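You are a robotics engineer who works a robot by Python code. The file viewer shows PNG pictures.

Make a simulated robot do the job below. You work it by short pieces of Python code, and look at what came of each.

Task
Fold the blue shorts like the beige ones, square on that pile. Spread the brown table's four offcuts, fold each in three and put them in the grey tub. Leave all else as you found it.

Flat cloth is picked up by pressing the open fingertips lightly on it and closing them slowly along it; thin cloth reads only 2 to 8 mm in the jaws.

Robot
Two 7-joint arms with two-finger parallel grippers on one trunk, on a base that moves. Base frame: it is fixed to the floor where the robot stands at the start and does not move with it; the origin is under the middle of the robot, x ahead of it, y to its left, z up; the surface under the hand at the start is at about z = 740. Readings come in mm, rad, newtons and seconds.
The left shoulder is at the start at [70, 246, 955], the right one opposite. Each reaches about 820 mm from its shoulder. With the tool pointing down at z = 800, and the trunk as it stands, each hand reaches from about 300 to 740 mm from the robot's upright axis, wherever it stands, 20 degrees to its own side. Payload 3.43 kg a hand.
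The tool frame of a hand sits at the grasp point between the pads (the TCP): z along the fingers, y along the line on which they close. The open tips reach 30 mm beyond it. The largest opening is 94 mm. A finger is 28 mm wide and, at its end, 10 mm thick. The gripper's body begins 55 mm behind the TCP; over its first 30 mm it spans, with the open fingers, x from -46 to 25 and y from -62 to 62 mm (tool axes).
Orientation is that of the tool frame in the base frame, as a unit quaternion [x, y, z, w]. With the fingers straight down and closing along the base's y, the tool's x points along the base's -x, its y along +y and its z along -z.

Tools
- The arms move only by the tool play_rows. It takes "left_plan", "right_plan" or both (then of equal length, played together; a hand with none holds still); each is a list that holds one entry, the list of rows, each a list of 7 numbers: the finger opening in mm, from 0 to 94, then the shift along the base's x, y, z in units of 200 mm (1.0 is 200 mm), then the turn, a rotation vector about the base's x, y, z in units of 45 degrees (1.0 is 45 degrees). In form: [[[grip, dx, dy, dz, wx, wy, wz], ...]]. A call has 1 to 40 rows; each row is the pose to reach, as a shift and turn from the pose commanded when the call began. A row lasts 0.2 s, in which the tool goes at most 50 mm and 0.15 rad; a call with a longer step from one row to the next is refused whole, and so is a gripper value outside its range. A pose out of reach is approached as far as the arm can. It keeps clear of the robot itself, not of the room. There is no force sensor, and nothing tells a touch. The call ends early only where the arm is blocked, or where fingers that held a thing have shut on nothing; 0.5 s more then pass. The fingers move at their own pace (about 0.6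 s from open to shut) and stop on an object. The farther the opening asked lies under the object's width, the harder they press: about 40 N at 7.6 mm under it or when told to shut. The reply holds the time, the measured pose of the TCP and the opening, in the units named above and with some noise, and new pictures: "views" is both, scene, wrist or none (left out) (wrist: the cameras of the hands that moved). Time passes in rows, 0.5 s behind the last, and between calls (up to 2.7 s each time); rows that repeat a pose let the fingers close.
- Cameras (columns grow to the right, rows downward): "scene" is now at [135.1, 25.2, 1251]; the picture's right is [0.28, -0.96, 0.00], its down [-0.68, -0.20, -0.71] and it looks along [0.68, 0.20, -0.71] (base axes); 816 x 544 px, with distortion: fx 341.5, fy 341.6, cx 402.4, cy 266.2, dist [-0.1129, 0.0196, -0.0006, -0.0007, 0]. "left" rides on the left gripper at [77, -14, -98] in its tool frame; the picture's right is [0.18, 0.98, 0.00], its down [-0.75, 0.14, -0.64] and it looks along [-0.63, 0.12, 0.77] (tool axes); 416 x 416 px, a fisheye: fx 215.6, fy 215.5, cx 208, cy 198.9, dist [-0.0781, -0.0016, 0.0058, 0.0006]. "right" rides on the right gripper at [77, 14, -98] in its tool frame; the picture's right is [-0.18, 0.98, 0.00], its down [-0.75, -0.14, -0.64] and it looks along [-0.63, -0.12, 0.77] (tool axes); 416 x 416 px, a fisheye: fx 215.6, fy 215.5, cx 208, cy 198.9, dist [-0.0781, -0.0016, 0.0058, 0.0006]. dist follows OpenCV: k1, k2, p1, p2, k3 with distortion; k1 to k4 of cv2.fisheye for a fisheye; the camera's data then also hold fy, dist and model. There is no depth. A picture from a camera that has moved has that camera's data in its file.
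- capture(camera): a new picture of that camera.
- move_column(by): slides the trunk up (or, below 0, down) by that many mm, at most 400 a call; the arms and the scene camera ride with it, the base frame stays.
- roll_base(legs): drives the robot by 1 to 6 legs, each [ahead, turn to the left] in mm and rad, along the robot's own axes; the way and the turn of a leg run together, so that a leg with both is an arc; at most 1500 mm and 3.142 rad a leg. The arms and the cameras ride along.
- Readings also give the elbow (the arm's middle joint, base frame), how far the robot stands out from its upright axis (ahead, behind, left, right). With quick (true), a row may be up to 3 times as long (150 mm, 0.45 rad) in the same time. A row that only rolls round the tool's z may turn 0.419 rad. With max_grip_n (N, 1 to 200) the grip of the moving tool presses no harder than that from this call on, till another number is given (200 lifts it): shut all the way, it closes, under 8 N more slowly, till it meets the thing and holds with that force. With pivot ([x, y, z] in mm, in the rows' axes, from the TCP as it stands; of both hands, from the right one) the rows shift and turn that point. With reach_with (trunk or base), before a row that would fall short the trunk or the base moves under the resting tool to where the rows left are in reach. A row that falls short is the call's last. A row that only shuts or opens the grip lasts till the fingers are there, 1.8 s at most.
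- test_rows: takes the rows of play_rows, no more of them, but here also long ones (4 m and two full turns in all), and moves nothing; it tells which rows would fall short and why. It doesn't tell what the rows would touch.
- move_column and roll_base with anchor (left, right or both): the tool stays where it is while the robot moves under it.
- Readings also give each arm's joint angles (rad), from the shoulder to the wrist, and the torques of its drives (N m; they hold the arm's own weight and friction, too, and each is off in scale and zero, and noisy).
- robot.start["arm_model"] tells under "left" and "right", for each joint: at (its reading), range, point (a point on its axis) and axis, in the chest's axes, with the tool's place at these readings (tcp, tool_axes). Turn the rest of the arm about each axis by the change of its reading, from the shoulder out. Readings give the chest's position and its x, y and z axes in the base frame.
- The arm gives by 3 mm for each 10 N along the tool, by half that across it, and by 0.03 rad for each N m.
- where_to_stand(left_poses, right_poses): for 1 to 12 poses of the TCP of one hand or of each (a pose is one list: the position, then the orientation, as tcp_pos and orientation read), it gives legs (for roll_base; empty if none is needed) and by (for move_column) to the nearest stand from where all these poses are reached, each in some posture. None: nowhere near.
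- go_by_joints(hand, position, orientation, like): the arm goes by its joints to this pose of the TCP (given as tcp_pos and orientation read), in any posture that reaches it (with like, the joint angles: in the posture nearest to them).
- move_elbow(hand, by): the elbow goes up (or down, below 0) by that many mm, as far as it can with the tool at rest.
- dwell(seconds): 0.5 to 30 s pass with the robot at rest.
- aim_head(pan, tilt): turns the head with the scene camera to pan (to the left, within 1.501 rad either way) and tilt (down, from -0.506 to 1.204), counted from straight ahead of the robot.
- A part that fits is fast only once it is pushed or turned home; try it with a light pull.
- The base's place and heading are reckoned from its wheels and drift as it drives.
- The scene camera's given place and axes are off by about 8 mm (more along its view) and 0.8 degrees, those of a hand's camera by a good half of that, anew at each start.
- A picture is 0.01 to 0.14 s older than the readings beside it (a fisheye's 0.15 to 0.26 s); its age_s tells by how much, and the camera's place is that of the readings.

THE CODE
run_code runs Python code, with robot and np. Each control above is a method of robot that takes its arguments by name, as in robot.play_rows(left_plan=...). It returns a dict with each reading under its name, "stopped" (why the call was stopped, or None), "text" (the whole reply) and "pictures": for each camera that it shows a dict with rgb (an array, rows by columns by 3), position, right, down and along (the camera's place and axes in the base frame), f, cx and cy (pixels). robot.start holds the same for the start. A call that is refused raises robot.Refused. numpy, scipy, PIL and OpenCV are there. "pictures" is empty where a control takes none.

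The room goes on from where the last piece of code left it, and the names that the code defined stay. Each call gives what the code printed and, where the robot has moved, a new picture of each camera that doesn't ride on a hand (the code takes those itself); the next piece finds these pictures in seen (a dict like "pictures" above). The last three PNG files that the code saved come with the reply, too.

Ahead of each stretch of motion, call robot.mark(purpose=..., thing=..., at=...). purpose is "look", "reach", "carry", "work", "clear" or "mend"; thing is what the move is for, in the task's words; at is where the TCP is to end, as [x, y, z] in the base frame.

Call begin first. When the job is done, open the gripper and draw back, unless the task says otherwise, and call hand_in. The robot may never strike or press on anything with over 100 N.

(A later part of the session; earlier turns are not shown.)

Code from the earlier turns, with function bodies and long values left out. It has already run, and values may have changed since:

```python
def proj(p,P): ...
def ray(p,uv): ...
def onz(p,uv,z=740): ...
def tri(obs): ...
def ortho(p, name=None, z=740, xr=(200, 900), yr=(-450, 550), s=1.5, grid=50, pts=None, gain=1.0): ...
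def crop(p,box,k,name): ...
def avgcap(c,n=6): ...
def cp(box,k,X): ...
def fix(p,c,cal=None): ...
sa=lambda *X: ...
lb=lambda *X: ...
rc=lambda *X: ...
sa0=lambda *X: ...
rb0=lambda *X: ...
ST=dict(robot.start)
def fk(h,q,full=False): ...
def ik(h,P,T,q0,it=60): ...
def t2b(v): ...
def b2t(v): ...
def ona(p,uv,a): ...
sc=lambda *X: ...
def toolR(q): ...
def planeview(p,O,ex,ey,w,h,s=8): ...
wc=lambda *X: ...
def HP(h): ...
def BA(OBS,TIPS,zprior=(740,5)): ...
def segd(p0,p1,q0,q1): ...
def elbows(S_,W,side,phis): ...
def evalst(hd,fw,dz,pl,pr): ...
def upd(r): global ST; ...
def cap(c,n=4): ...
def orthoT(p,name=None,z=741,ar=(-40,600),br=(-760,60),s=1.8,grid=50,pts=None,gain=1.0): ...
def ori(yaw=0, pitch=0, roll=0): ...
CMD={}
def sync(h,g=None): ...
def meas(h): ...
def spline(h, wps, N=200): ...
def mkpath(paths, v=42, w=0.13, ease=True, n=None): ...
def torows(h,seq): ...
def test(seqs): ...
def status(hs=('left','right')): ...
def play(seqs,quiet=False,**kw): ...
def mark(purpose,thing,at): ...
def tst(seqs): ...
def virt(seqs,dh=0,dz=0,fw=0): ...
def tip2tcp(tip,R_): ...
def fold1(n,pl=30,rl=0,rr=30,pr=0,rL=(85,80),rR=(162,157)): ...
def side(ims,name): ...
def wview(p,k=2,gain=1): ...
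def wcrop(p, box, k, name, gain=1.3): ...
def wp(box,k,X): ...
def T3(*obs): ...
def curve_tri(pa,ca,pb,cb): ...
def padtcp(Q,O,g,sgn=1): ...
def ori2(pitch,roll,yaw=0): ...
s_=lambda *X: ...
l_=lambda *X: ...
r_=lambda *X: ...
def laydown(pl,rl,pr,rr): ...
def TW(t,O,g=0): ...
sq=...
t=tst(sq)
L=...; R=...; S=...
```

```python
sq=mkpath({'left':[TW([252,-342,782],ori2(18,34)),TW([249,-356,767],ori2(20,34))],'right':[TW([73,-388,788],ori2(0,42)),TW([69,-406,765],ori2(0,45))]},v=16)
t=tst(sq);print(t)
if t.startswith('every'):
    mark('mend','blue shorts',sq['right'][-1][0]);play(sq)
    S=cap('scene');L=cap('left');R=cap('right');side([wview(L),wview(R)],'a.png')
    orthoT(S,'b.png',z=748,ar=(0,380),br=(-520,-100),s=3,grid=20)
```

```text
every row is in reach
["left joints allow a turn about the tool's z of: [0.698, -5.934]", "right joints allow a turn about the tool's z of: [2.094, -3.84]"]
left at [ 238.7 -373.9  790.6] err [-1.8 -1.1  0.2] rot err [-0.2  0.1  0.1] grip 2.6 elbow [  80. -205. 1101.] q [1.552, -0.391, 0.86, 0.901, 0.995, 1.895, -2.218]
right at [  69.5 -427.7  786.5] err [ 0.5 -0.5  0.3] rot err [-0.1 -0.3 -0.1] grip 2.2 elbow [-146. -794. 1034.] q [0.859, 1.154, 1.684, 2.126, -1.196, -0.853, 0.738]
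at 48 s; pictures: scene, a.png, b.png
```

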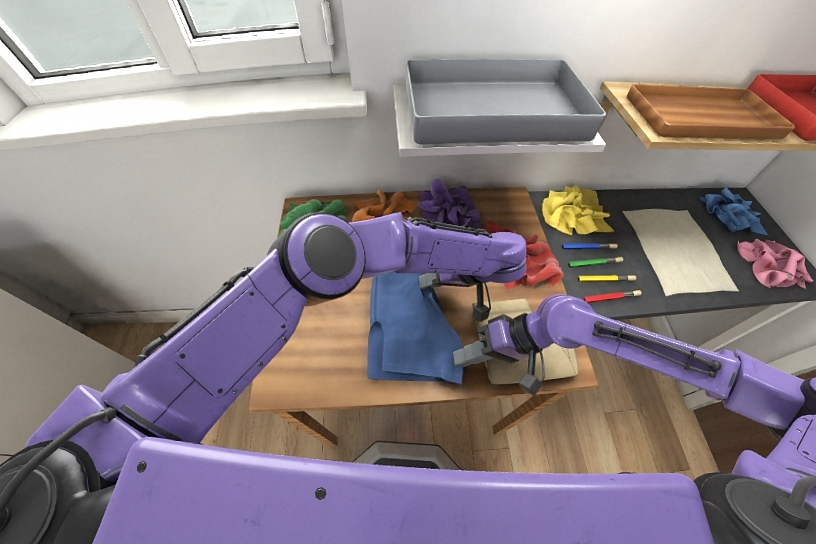

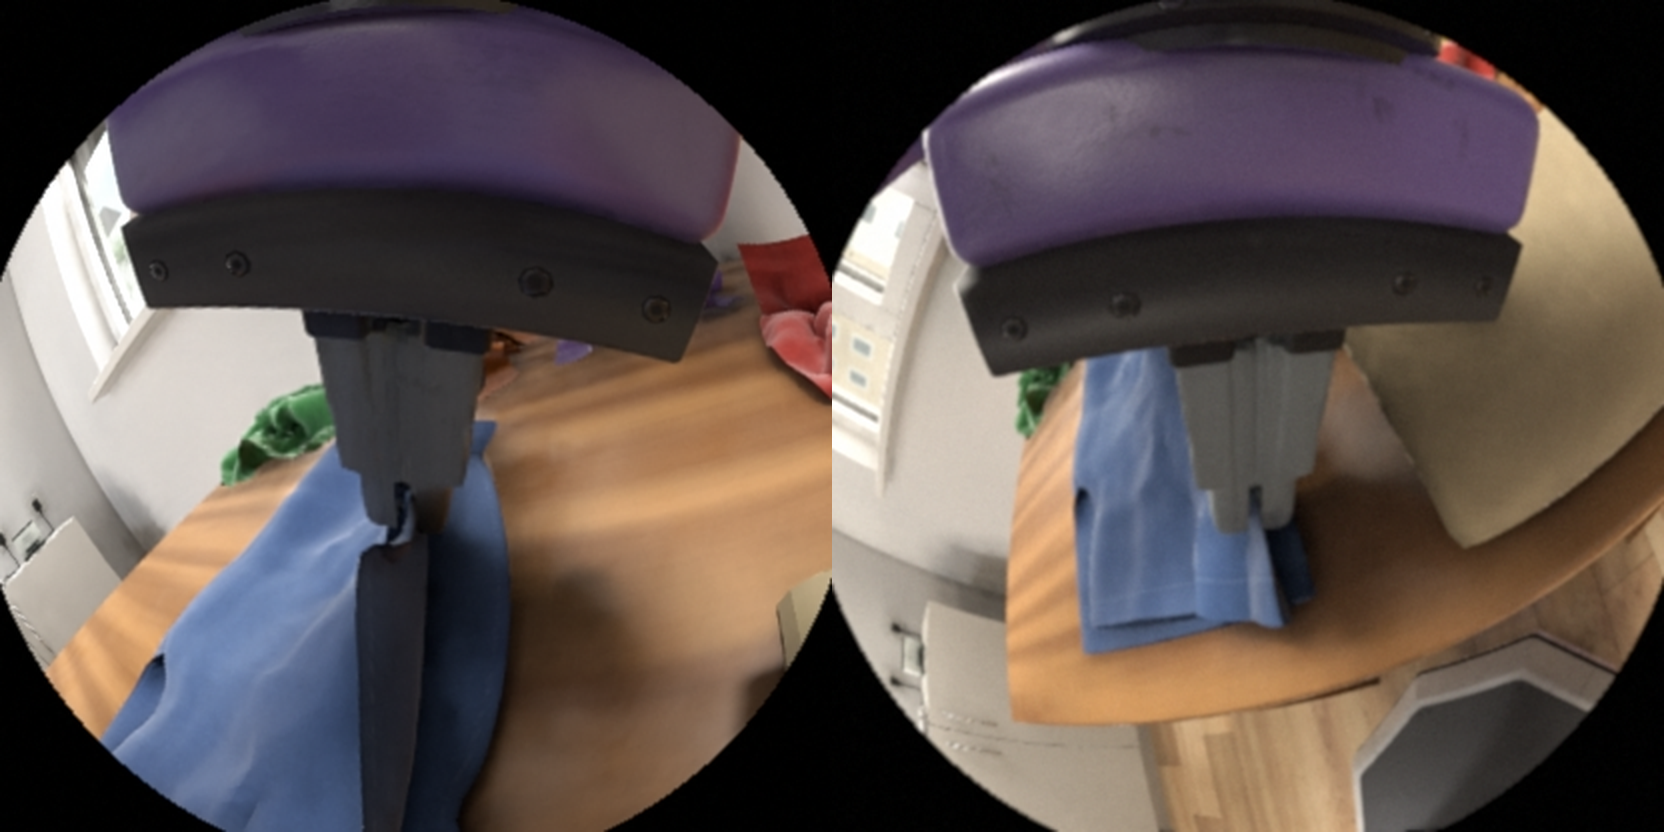

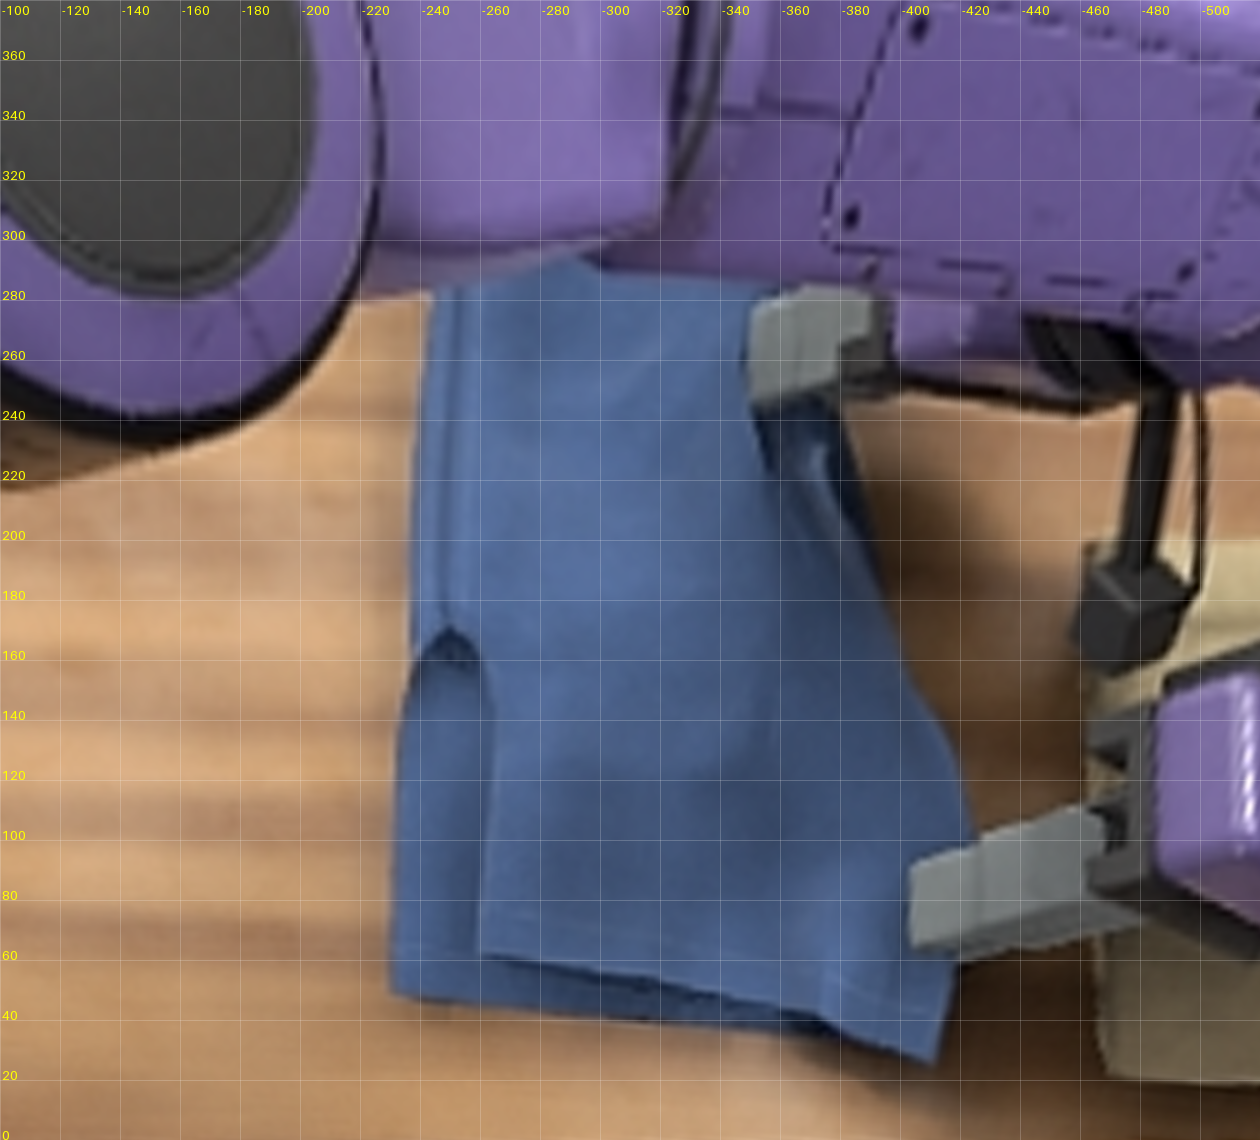

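```python
S=cap('scene',8);L=cap('left',8);R=cap('right',8)
crop(S,(360,265,480,395),10,'a.png')
wcrop(L,(40,190,290,416),5,'b.png',1.8);wcrop(R,(110,160,270,340),7,'c.png',1.5)
```

```text
at 48 s; pictures: a.png, b.png, c.png
```

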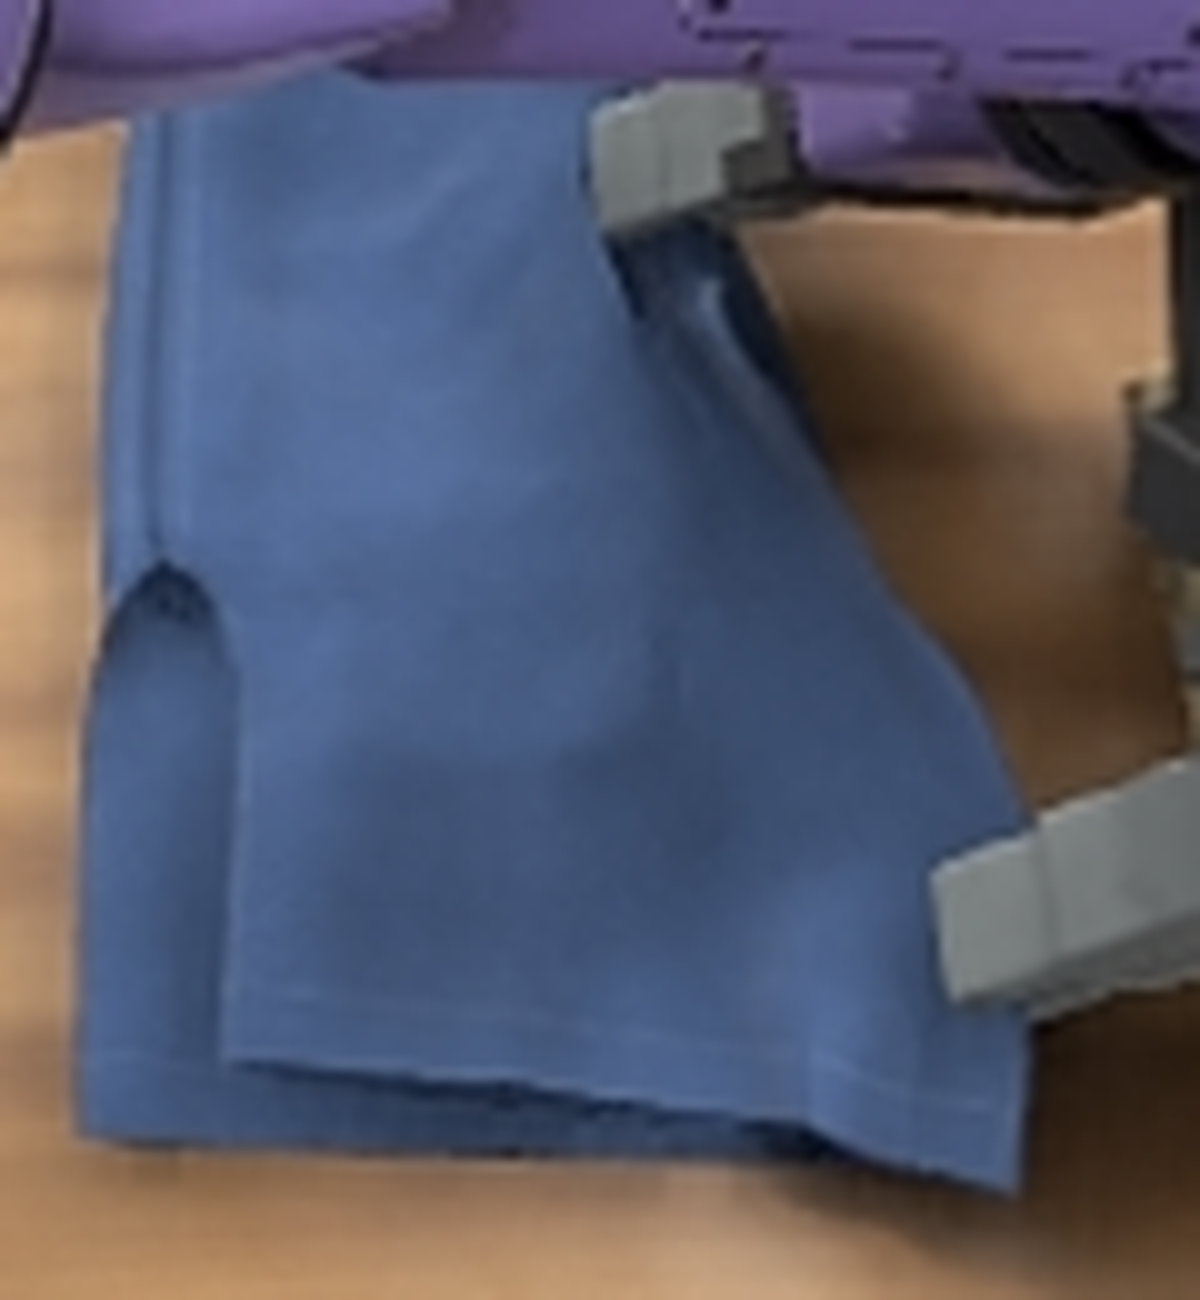

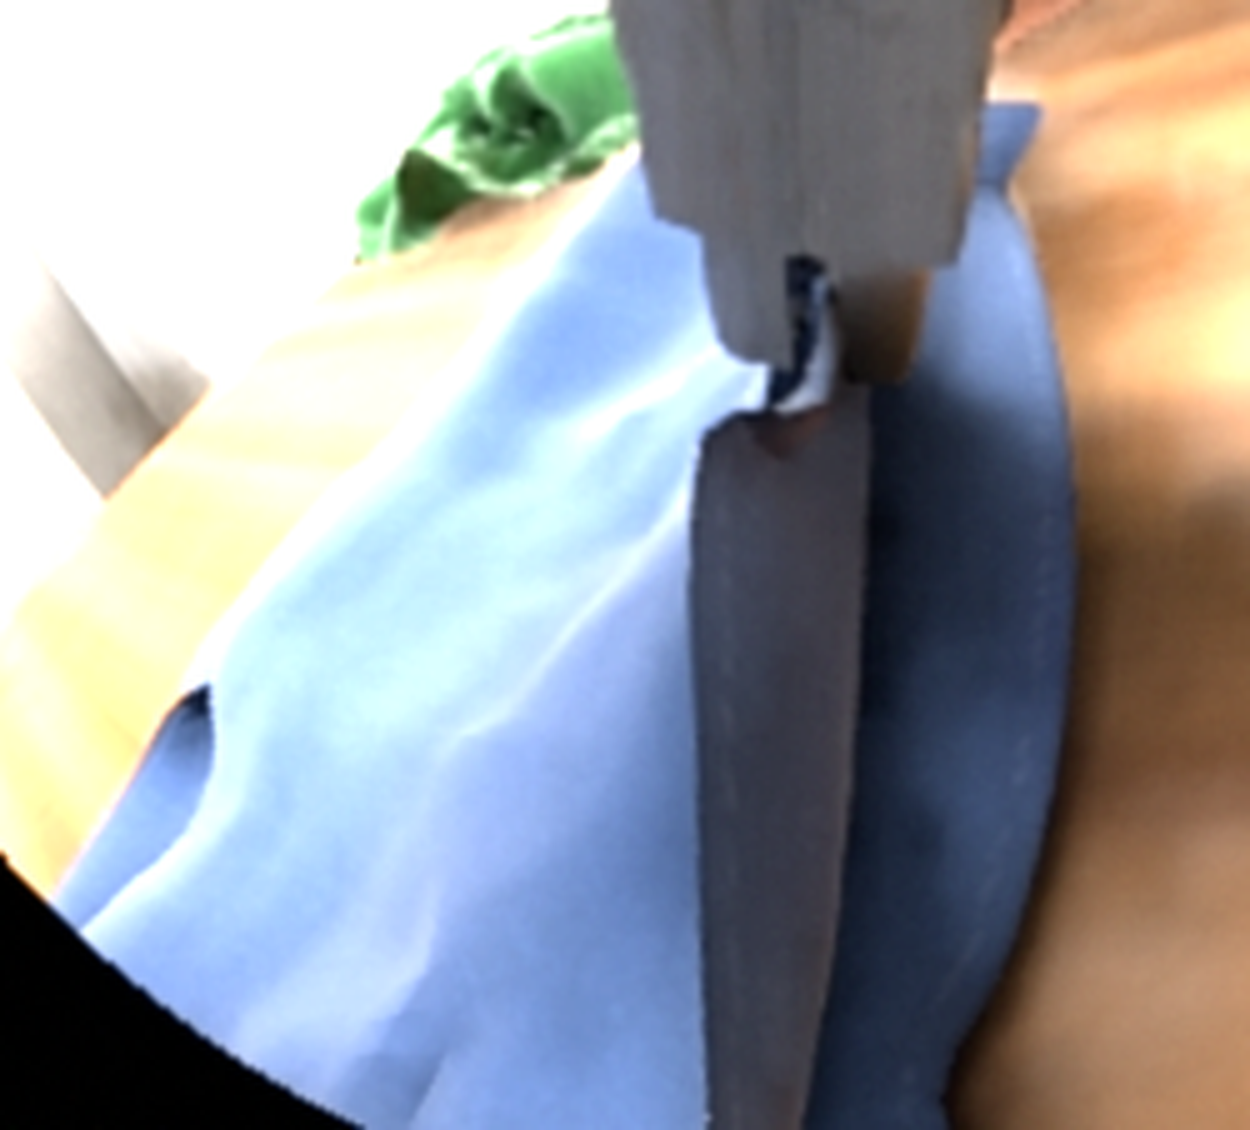

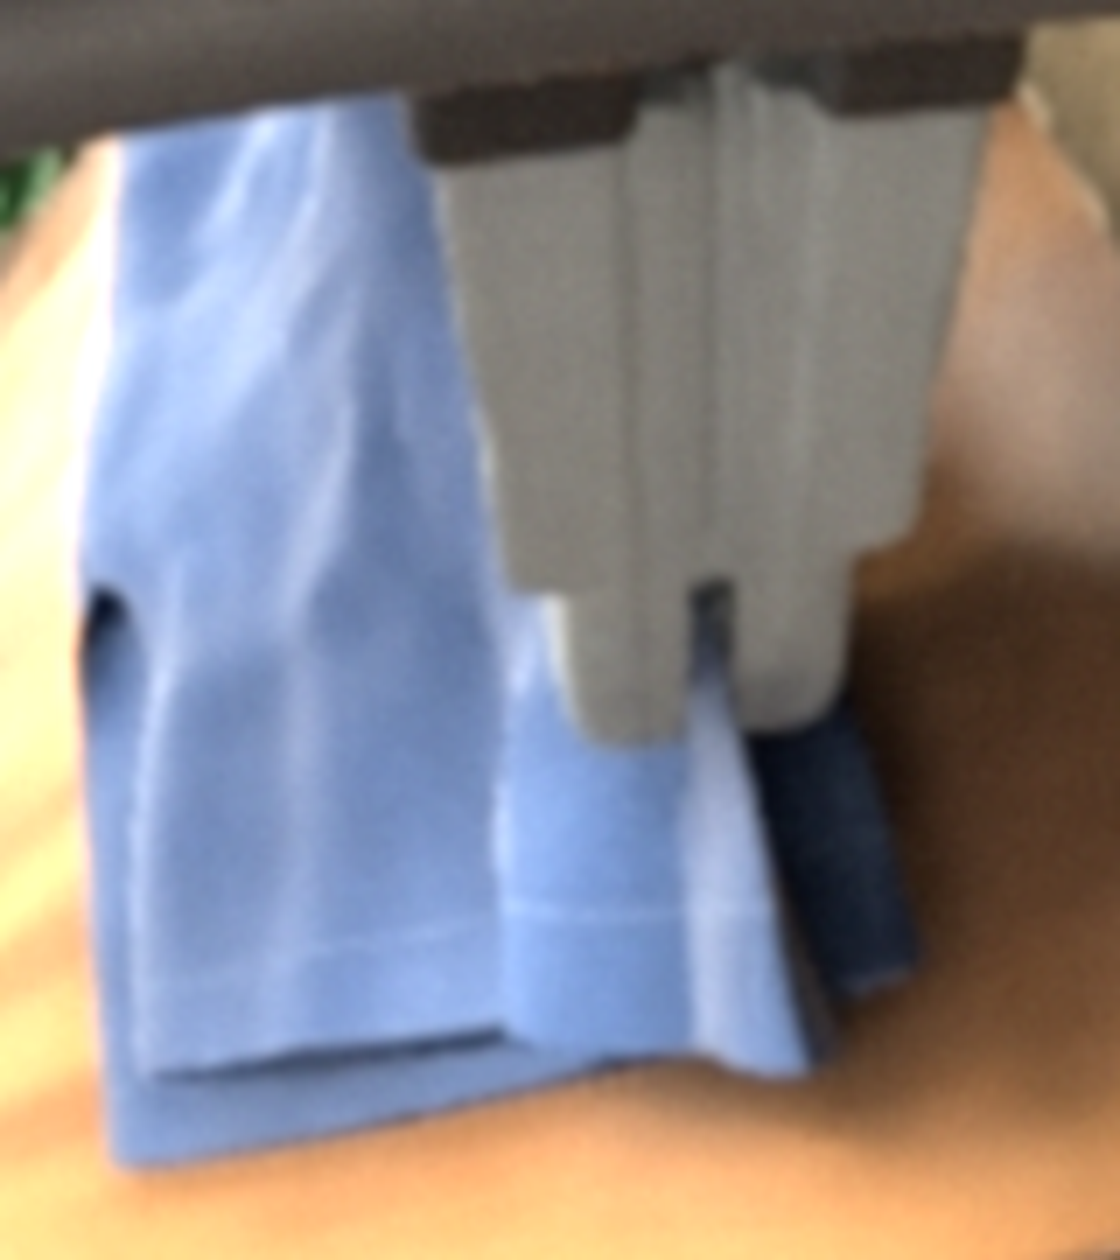

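```python
Lw=[([254,-300,822],12,26),([259,-225,850],4,14),([263,-152,833],0,6),([258,-215,826],4,14),([253,-280,800],14,28),([251,-318,778],18,34)]
Rw=[([77,-322,852],0,34),([84,-215,902],0,20),([90,-108,880],0,14),([83,-200,868],0,20),([75,-298,829],0,34),([72,-358,790],0,42)]
f=lambda W:[TW(t,ori2(p,r)) for t,p,r in W]
print([round(np.linalg.norm(np.subtract(a[0],b[0]))) for a,b in zip(Lw,Rw)])
sqa=mkpath({'left':f(Lw[:3]),'right':f(Rw[:3])},v=34)
keep={h:list(CMD[h]) for h in CMD}
for h in CMD: CMD[h]=list(sqa[h][-1])
sqb=mkpath({'left':f(Lw[3:]),'right':f(Rw[3:])},v=28)
CMD.update(keep)
t=tst({h:sqa[h]+sqb[h] for h in CMD});print(t)
if t.startswith('every'):
    mark('mend','blue shorts',sqb['right'][-1][0]);play(sqa)
    S=cap('scene');L=cap('left');R=cap('right');side([wview(L),wview(R)],'a.png')
    orthoT(S,'b.png',z=746,ar=(0,380),br=(-480,-60),s=3,grid=20)
```

```text
[181, 183, 185, 181, 181, 184]
every row is in reach
["left joints allow a turn about the tool's z of: [0.524, -6.283]", "right joints allow a turn about the tool's z of: [1.396, -5.061]"]
left at [ 261.8 -154.8  863. ] err [-1.2  0.3  0.2] rot err [ 0.1  0.1 -0.1] grip 2.6 elbow [  95.   95. 1160.] q [1.777, 0.709, 1.115, 1.742, 1.159, 1.583, -2.491]
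right at [  90.2 -115.2  909.5] err [0.2 0.1 0.4] rot err [ 0.  -0.1 -0.3] grip 2.2 elbow [  65. -496. 1102.] q [1.494, -0.145, 1.541, 1.567, -1.196, -1.559, 2.051]
at 51 s; pictures: scene, a.png, b.png
```

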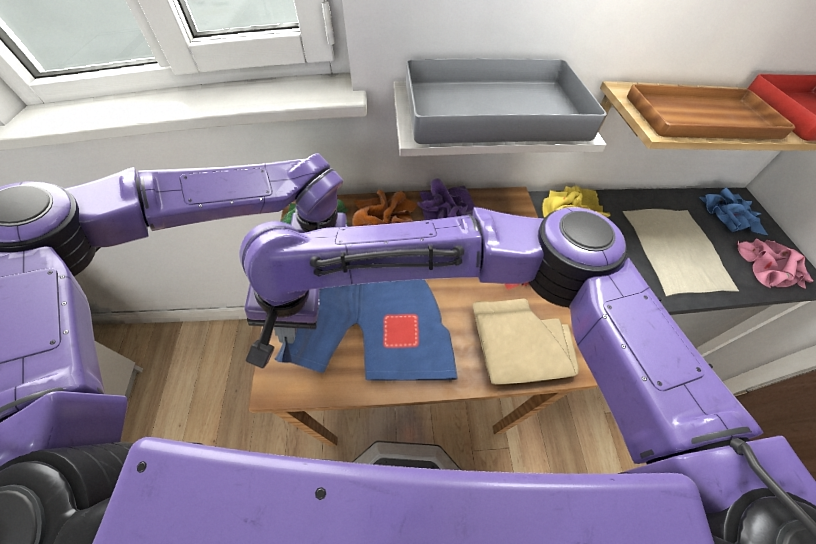

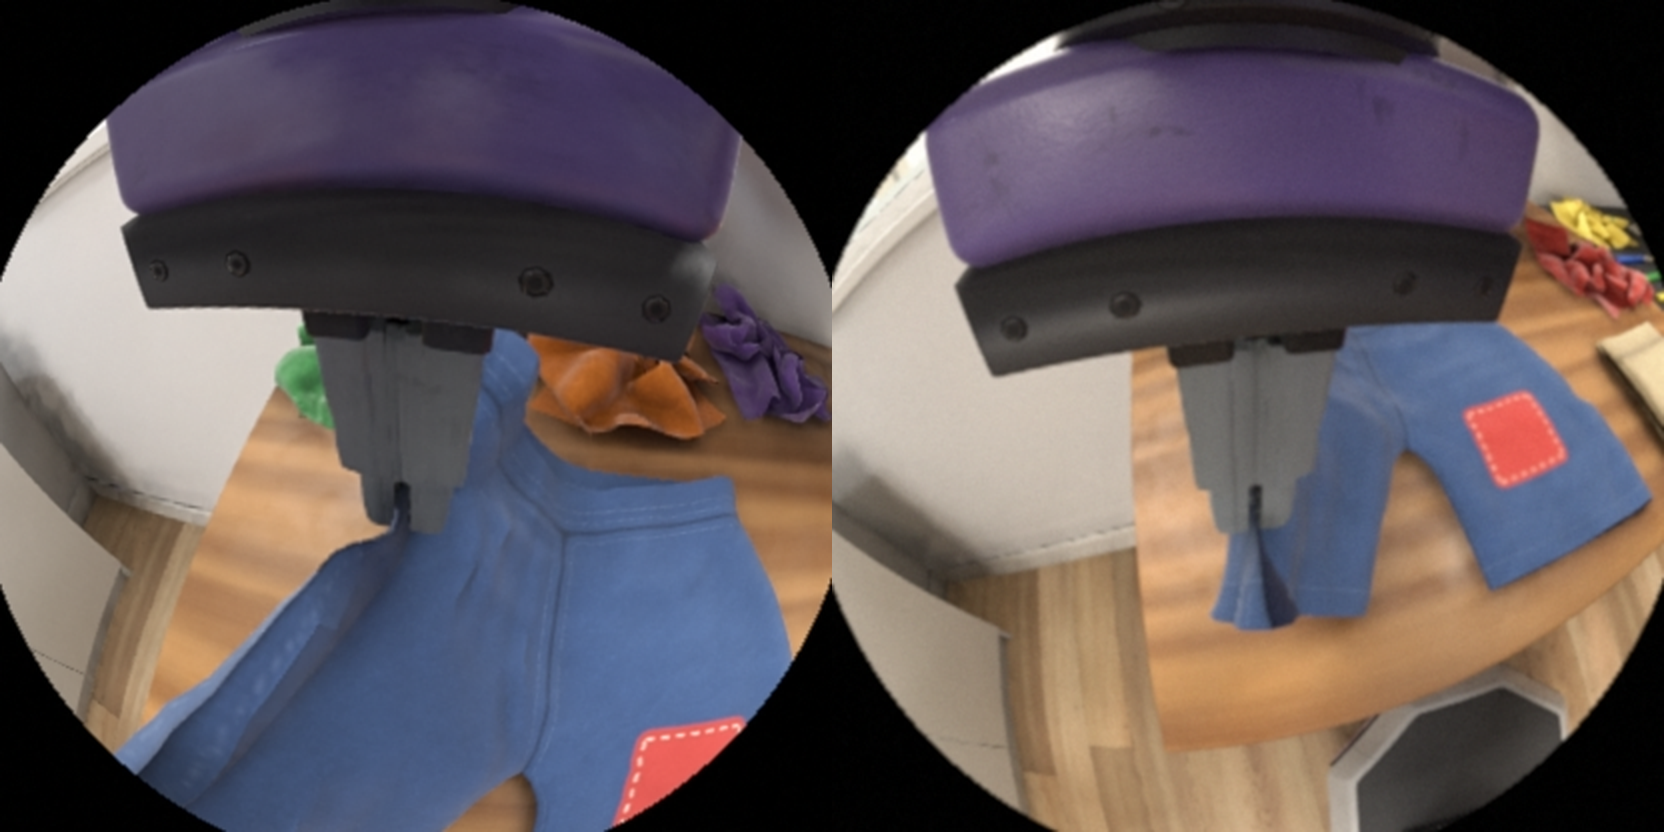

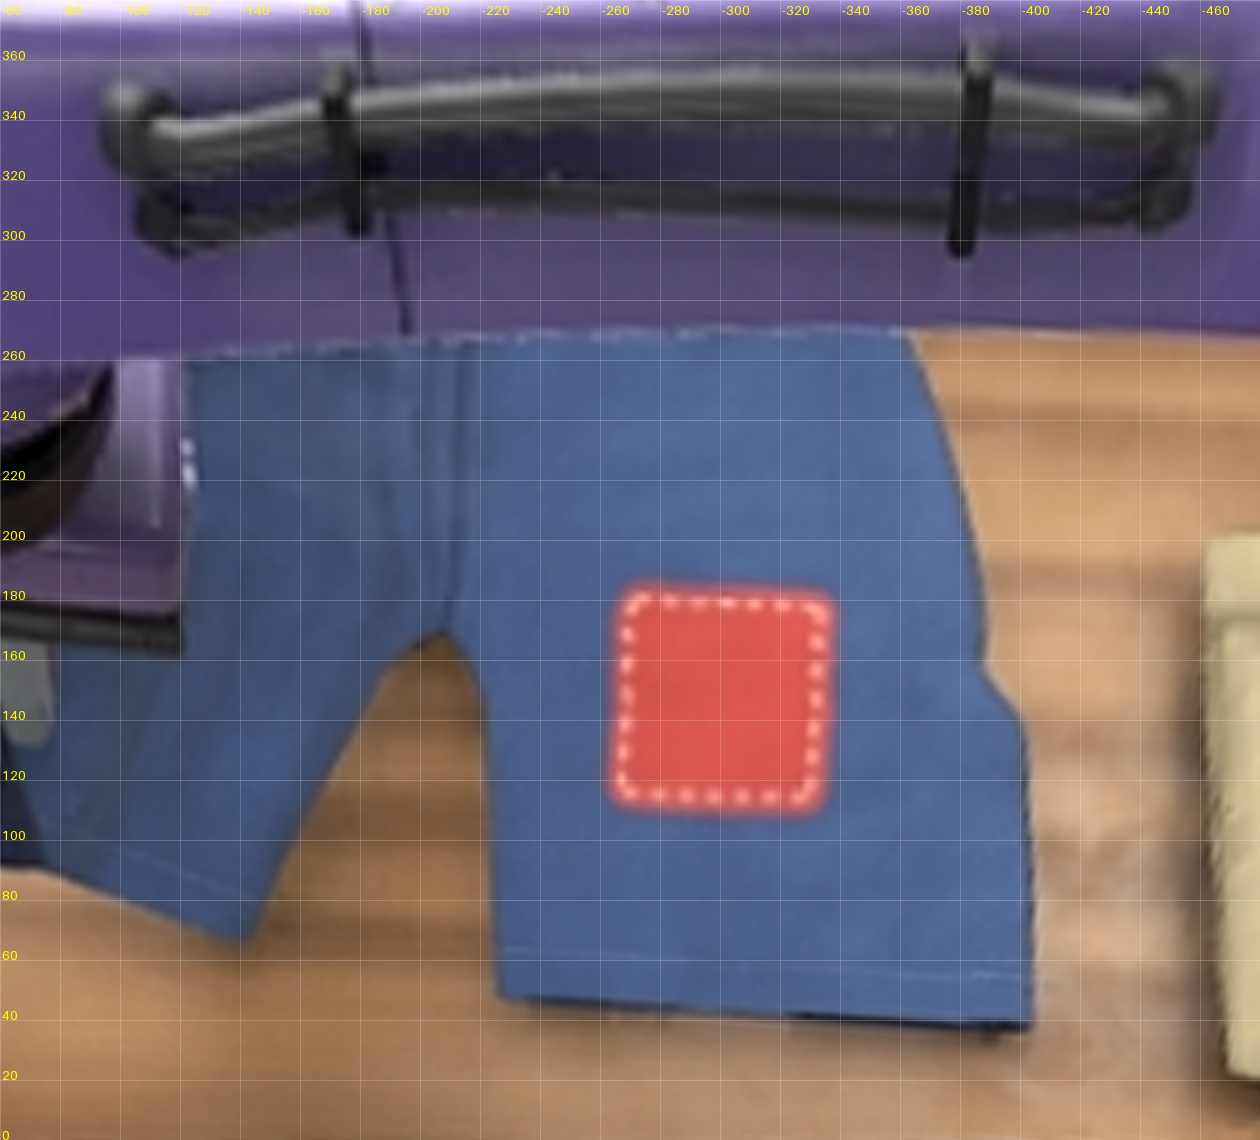

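```python
Lw=[([258,-207,824],4,14),([253,-268,798],14,28),([251,-303,780],18,34)]
Rw=[([83,-192,868],0,20),([75,-288,829],0,34),([72,-345,794],0,42)]
sq=mkpath({'left':f(Lw),'right':f(Rw)},v=26)
t=tst(sq);print(t)
if t.startswith('every'):
    mark('mend','blue shorts',sq['right'][-1][0]);play(sq)
    S=cap('scene');L=cap('left');R=cap('right');side([wview(L),wview(R)],'a.png')
    orthoT(S,'b.png',z=748,ar=(0,380),br=(-520,-100),s=3,grid=20)
```

```text
every row is in reach
["left joints allow a turn about the tool's z of: [0.873, -6.109]", "right joints allow a turn about the tool's z of: [1.92, -3.316]"]
left at [ 242.4 -320.7  804.2] err [-0.9 -0.9  0.5] rot err [ 0.  -0.2 -0. ] grip 2.6 elbow [ 109. -152. 1128.] q [1.646, -0.182, 0.918, 1.194, 0.953, 1.89, -2.166]
right at [  72.4 -365.5  815.8] err [ 0.4 -0.4 -0.5] rot err [-0.1 -0.1 -0.1] grip 2.2 elbow [ -98. -773. 1027.] q [1.004, 0.99, 1.614, 2.189, -1.405, -0.904, 1.133]
at 54 s; pictures: scene, a.png, b.png
```

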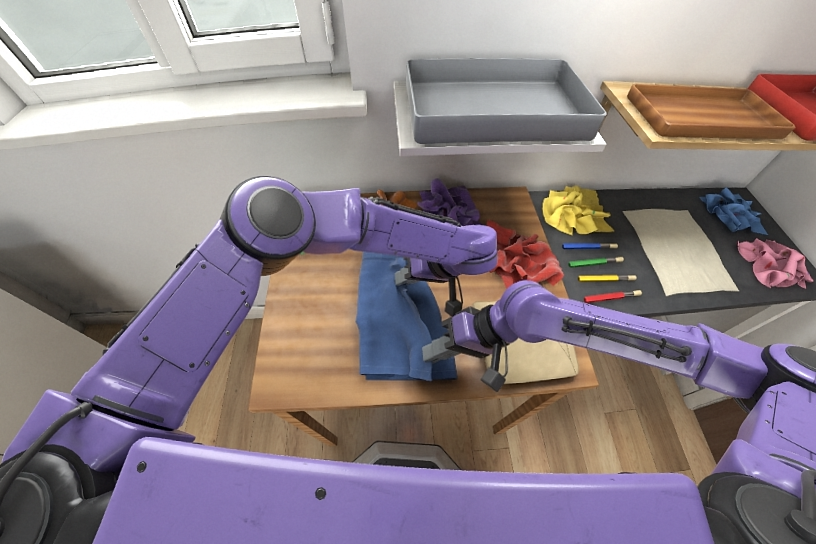

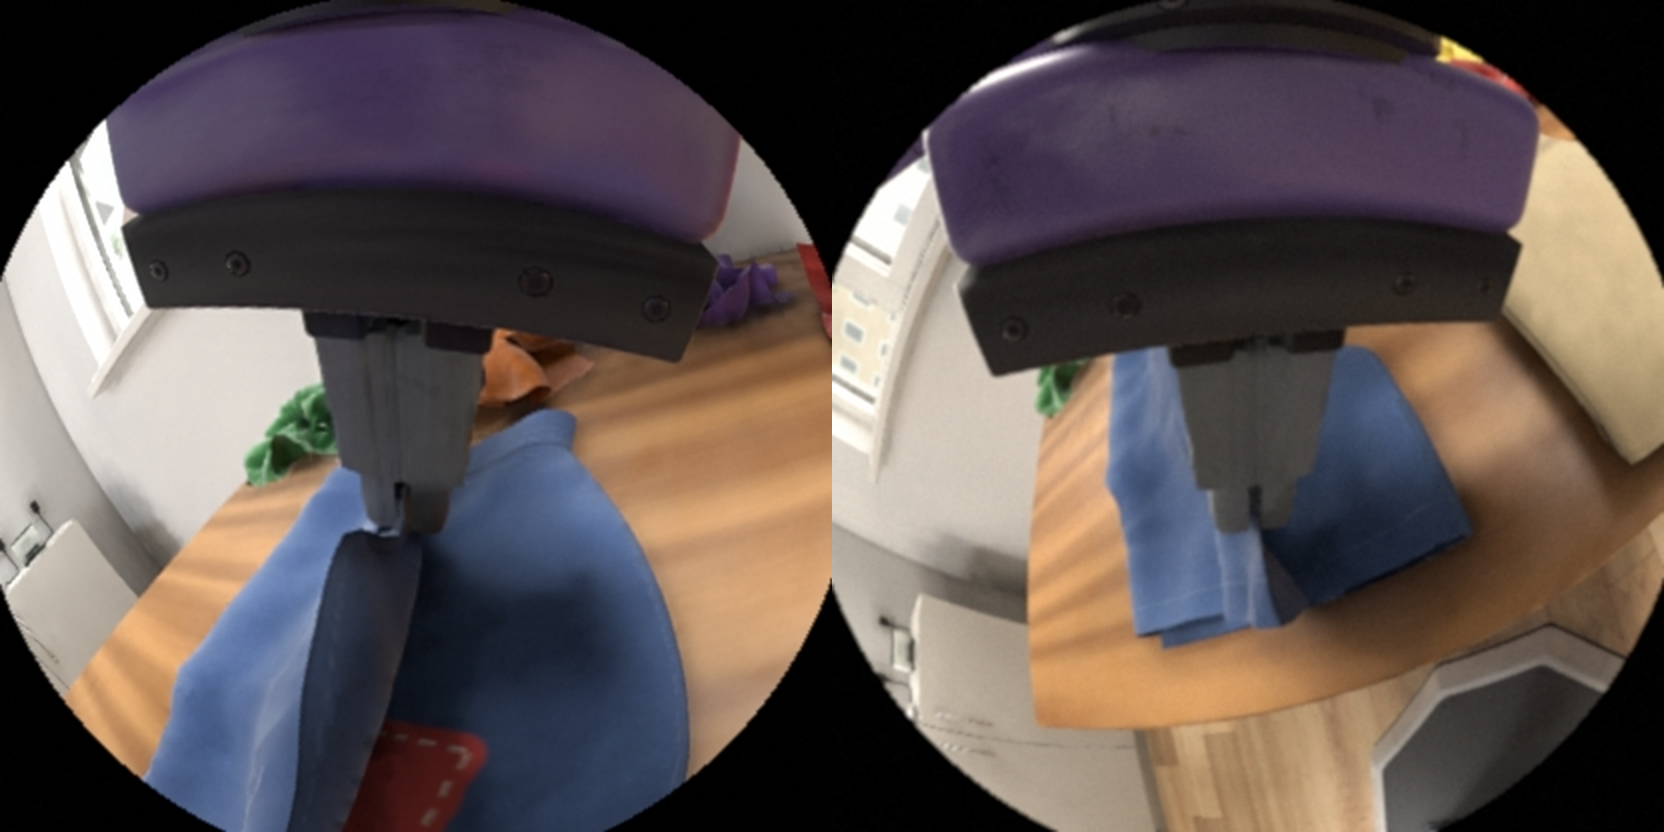

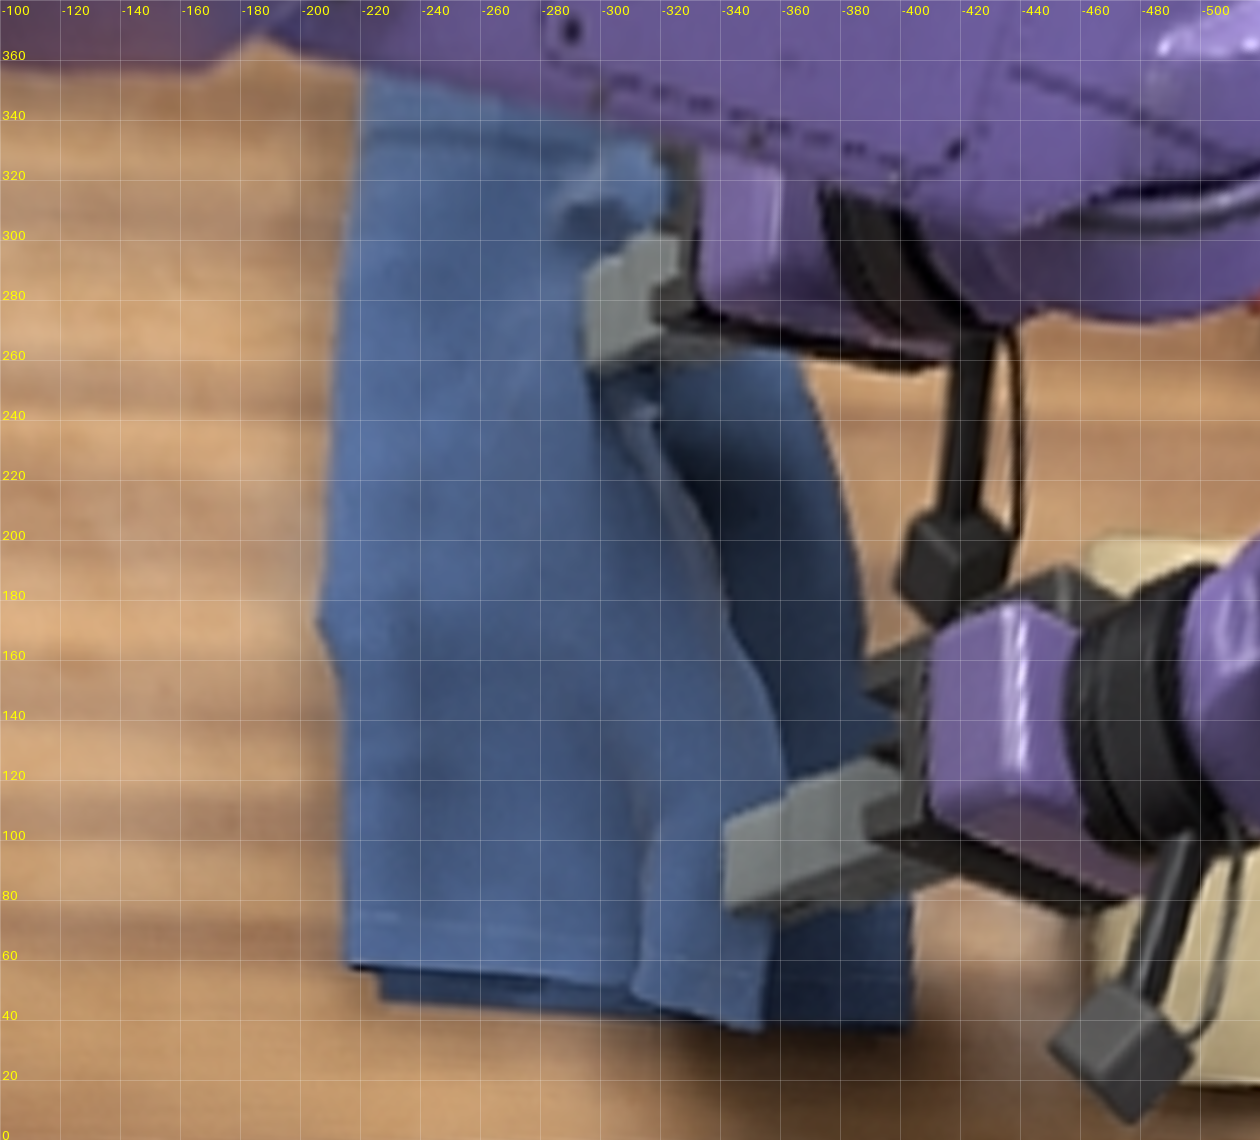

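```python
OL=ori2(16,42);OR=ori2(0,48)
sq=mkpath({'left':[TW([247,-322,763],OL)],'right':[TW([72,-367,761],OR)]},v=12)
eL=sq['left'][-1][0];eR=sq['right'][-1][0]
rel={'left':[(eL+[0,-3,1],OL,18),(eL+[0,-12,0],OL,18),(eL+[0,-24,2],OL,18),(eL+[0,-34,12],OL,18),(eL+[-4,-36,36],ori2(14,36),24)],
     'right':[(eR+[0,-3,1],OR,18),(eR+[0,-12,0],OR,18),(eR+[0,-24,4],OR,18),(eR+[0,-34,16],OR,18),(eR+[4,-38,40],ori2(0,42),24)]}
t=tst({h:sq[h]+rel[h] for h in sq});print(t)
if t.startswith('every'):
    mark('mend','blue shorts',eR);play(sq)
    S=cap('scene');L=cap('left');R=cap('right');side([wview(L),wview(R)],'a.png')
    orthoT(S,'b.png',z=748,ar=(0,380),br=(-520,-100),s=3,grid=20)
```

```text
left hand would fall short: row 7, 8, 9 (row 7: the arm would meet the robot's body; short by 3.0 mm and 0.0 rad; another posture of the arm reaches the last pose; with reach_with the robot looks for a place from which the rows are in reach)
at 54 s; pictures: scene
```

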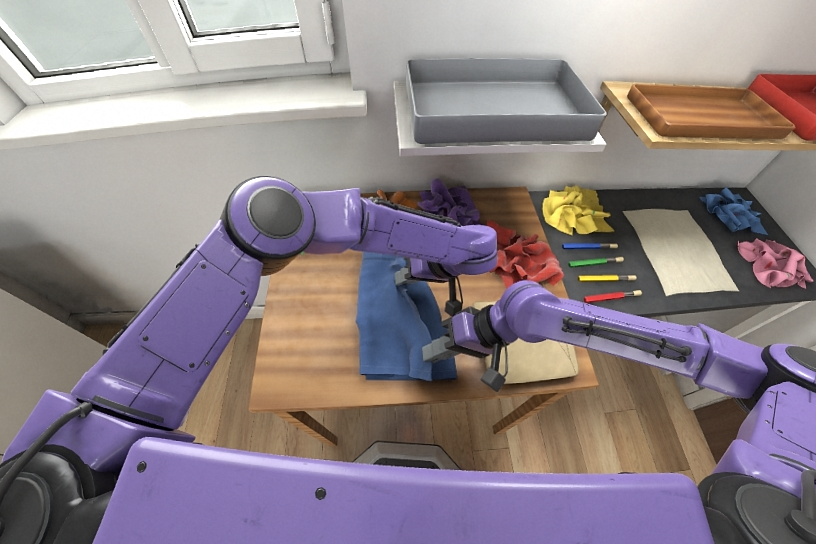

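```python
rel['left']=[(eL+[0,-3,1],OL,18),(eL+[0,-11,0],ori2(16,39),18),(eL+[0,-21,3],ori2(16,35),18),(eL+[0,-30,14],ori2(16,31),18),(eL+[-4,-32,38],ori2(14,26),24)]
t=tst({h:sq[h]+rel[h] for h in sq});print(t)
if t.startswith('every'):
    mark('mend','blue shorts',eR);play(sq)
    S=cap('scene');L=cap('left');R=cap('right');side([wview(L),wview(R)],'a.png')
    orthoT(S,'b.png',z=748,ar=(0,380),br=(-520,-100),s=3,grid=20)
```

```text
every row is in reach
["left joints allow a turn about the tool's z of: [0.524, -6.283]", "right joints allow a turn about the tool's z of: [4.189, -3.84]"]
left at [ 240.  -342.7  785.4] err [-0.8 -0.6  1. ] rot err [-0.  -0.2 -0.3] grip 2.6 elbow [  78. -206. 1090.] q [1.518, -0.403, 0.789, 0.833, 0.988, 2.026, -2.374]
right at [  72.3 -389.5  781.6] err [ 0.3 -0.2  0.5] rot err [-0.2 -0.  -0.3] grip 2.2 elbow [-123. -781. 1019.] q [0.888, 1.051, 1.623, 2.096, -1.237, -0.777, 0.77]
at 56 s; pictures: scene, a.png, b.png
```

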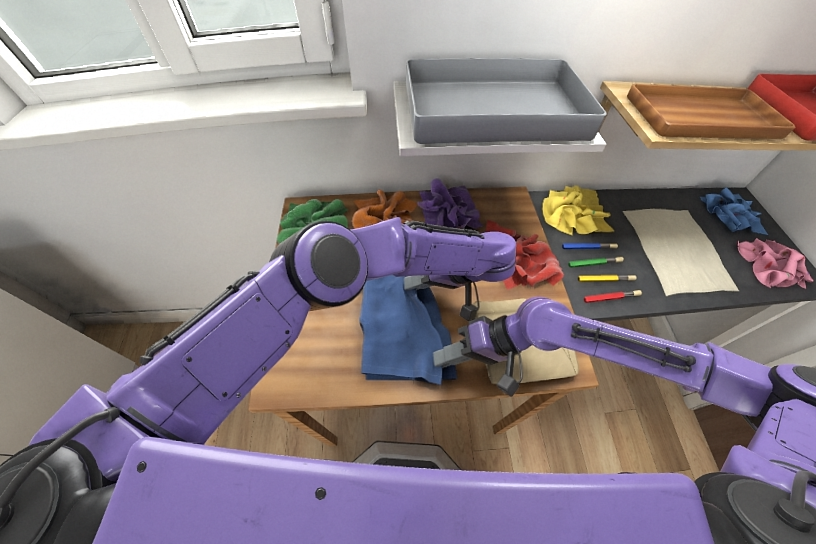

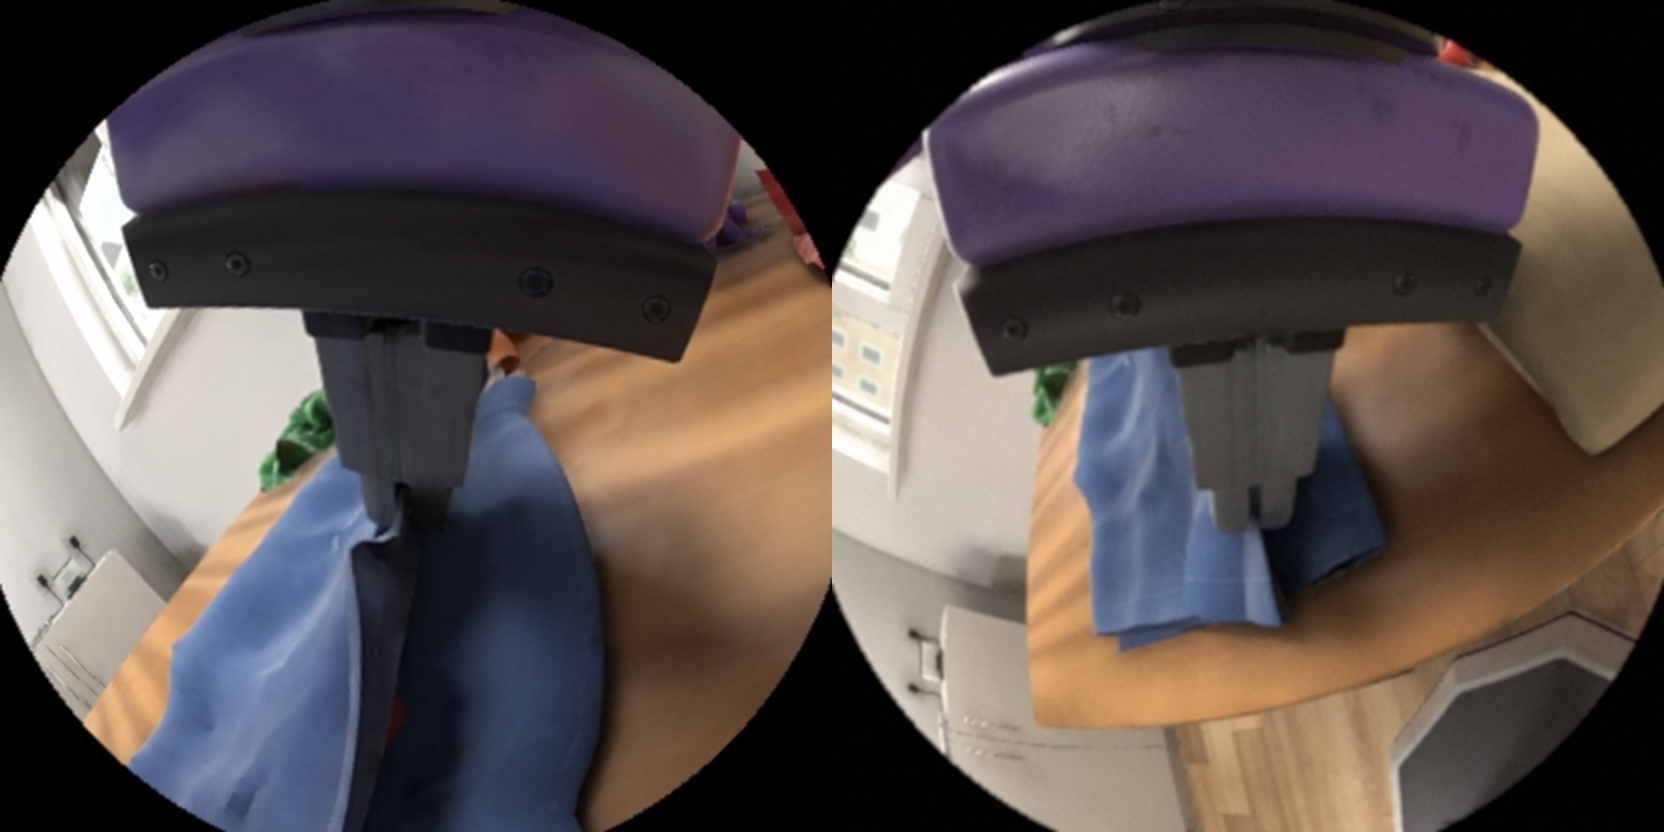

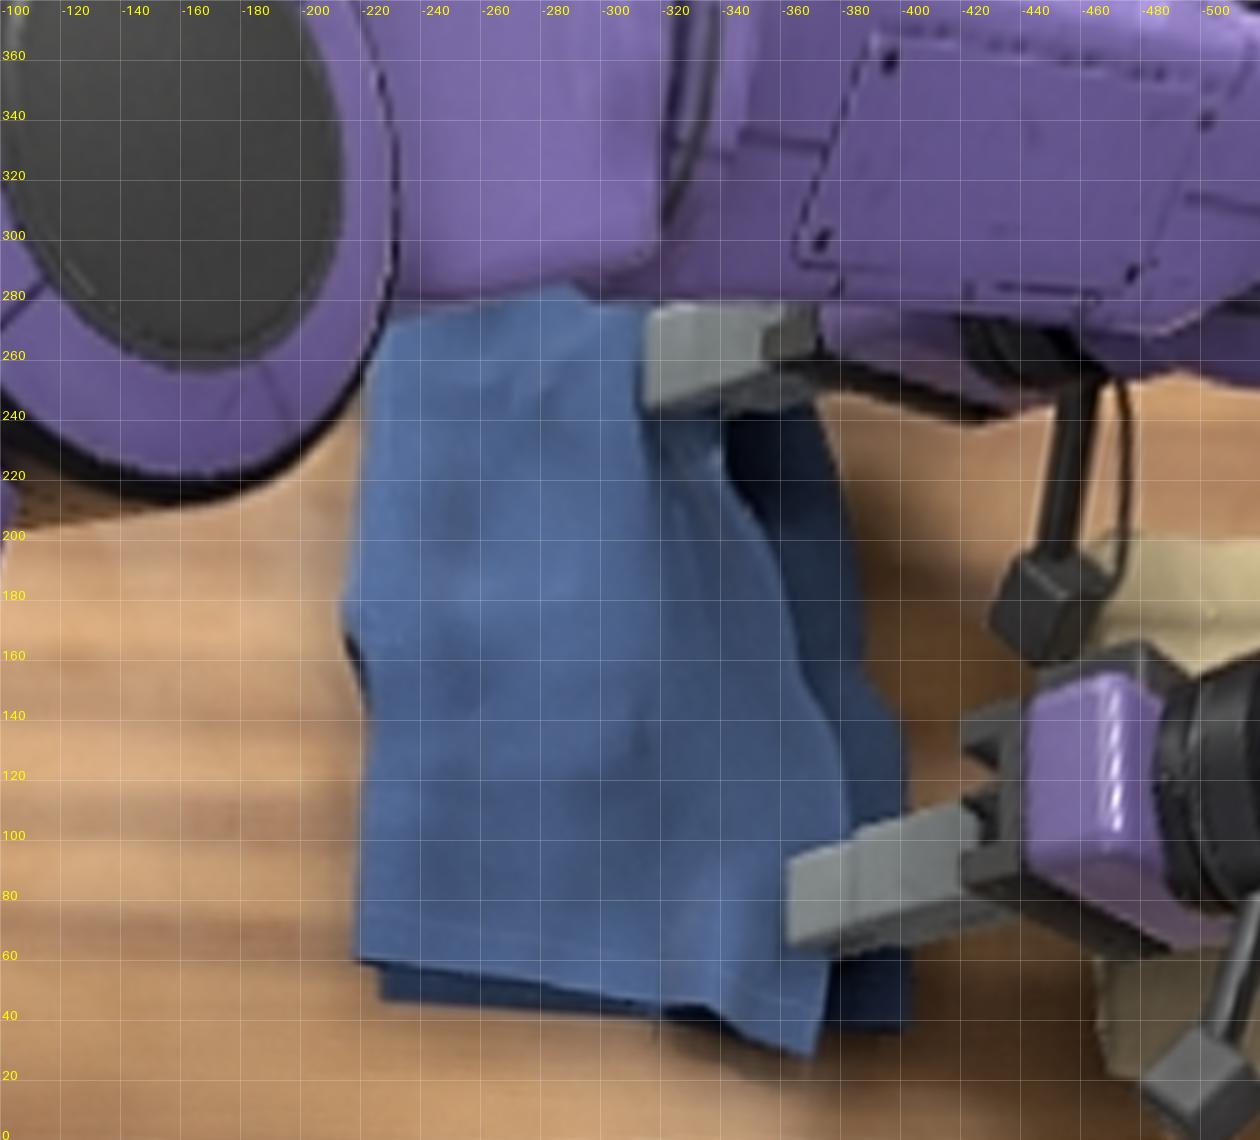

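```python
mark('clear','blue shorts',rel['right'][-1][0]);play(rel)
S=cap('scene');L=cap('left');R=cap('right');side([wview(L),wview(R)],'a.png')
orthoT(S,'b.png',z=748,ar=(0,380),br=(-520,-100),s=3,grid=20)
```

```text
["left joints allow a turn about the tool's z of: [0.698, -6.283]", "right joints allow a turn about the tool's z of: [2.094, -4.014]"]
left at [ 236.7 -374.7  822.8] err [-0.2 -0.6  0.4] rot err [-0.  -0.  -0.3] grip 23.7 elbow [ 106. -160. 1116.] q [1.588, -0.199, 1.096, 1.101, 0.895, 1.911, -2.267]
right at [  75.5 -427.6  821.4] err [-0.5 -0.3  0.3] rot err [-0.1 -0.2 -0.2] grip 24.4 elbow [-139. -798. 1050.] q [0.983, 1.171, 1.669, 2.194, -1.197, -0.942, 0.897]
at 57 s; pictures: scene, a.png, b.png
```

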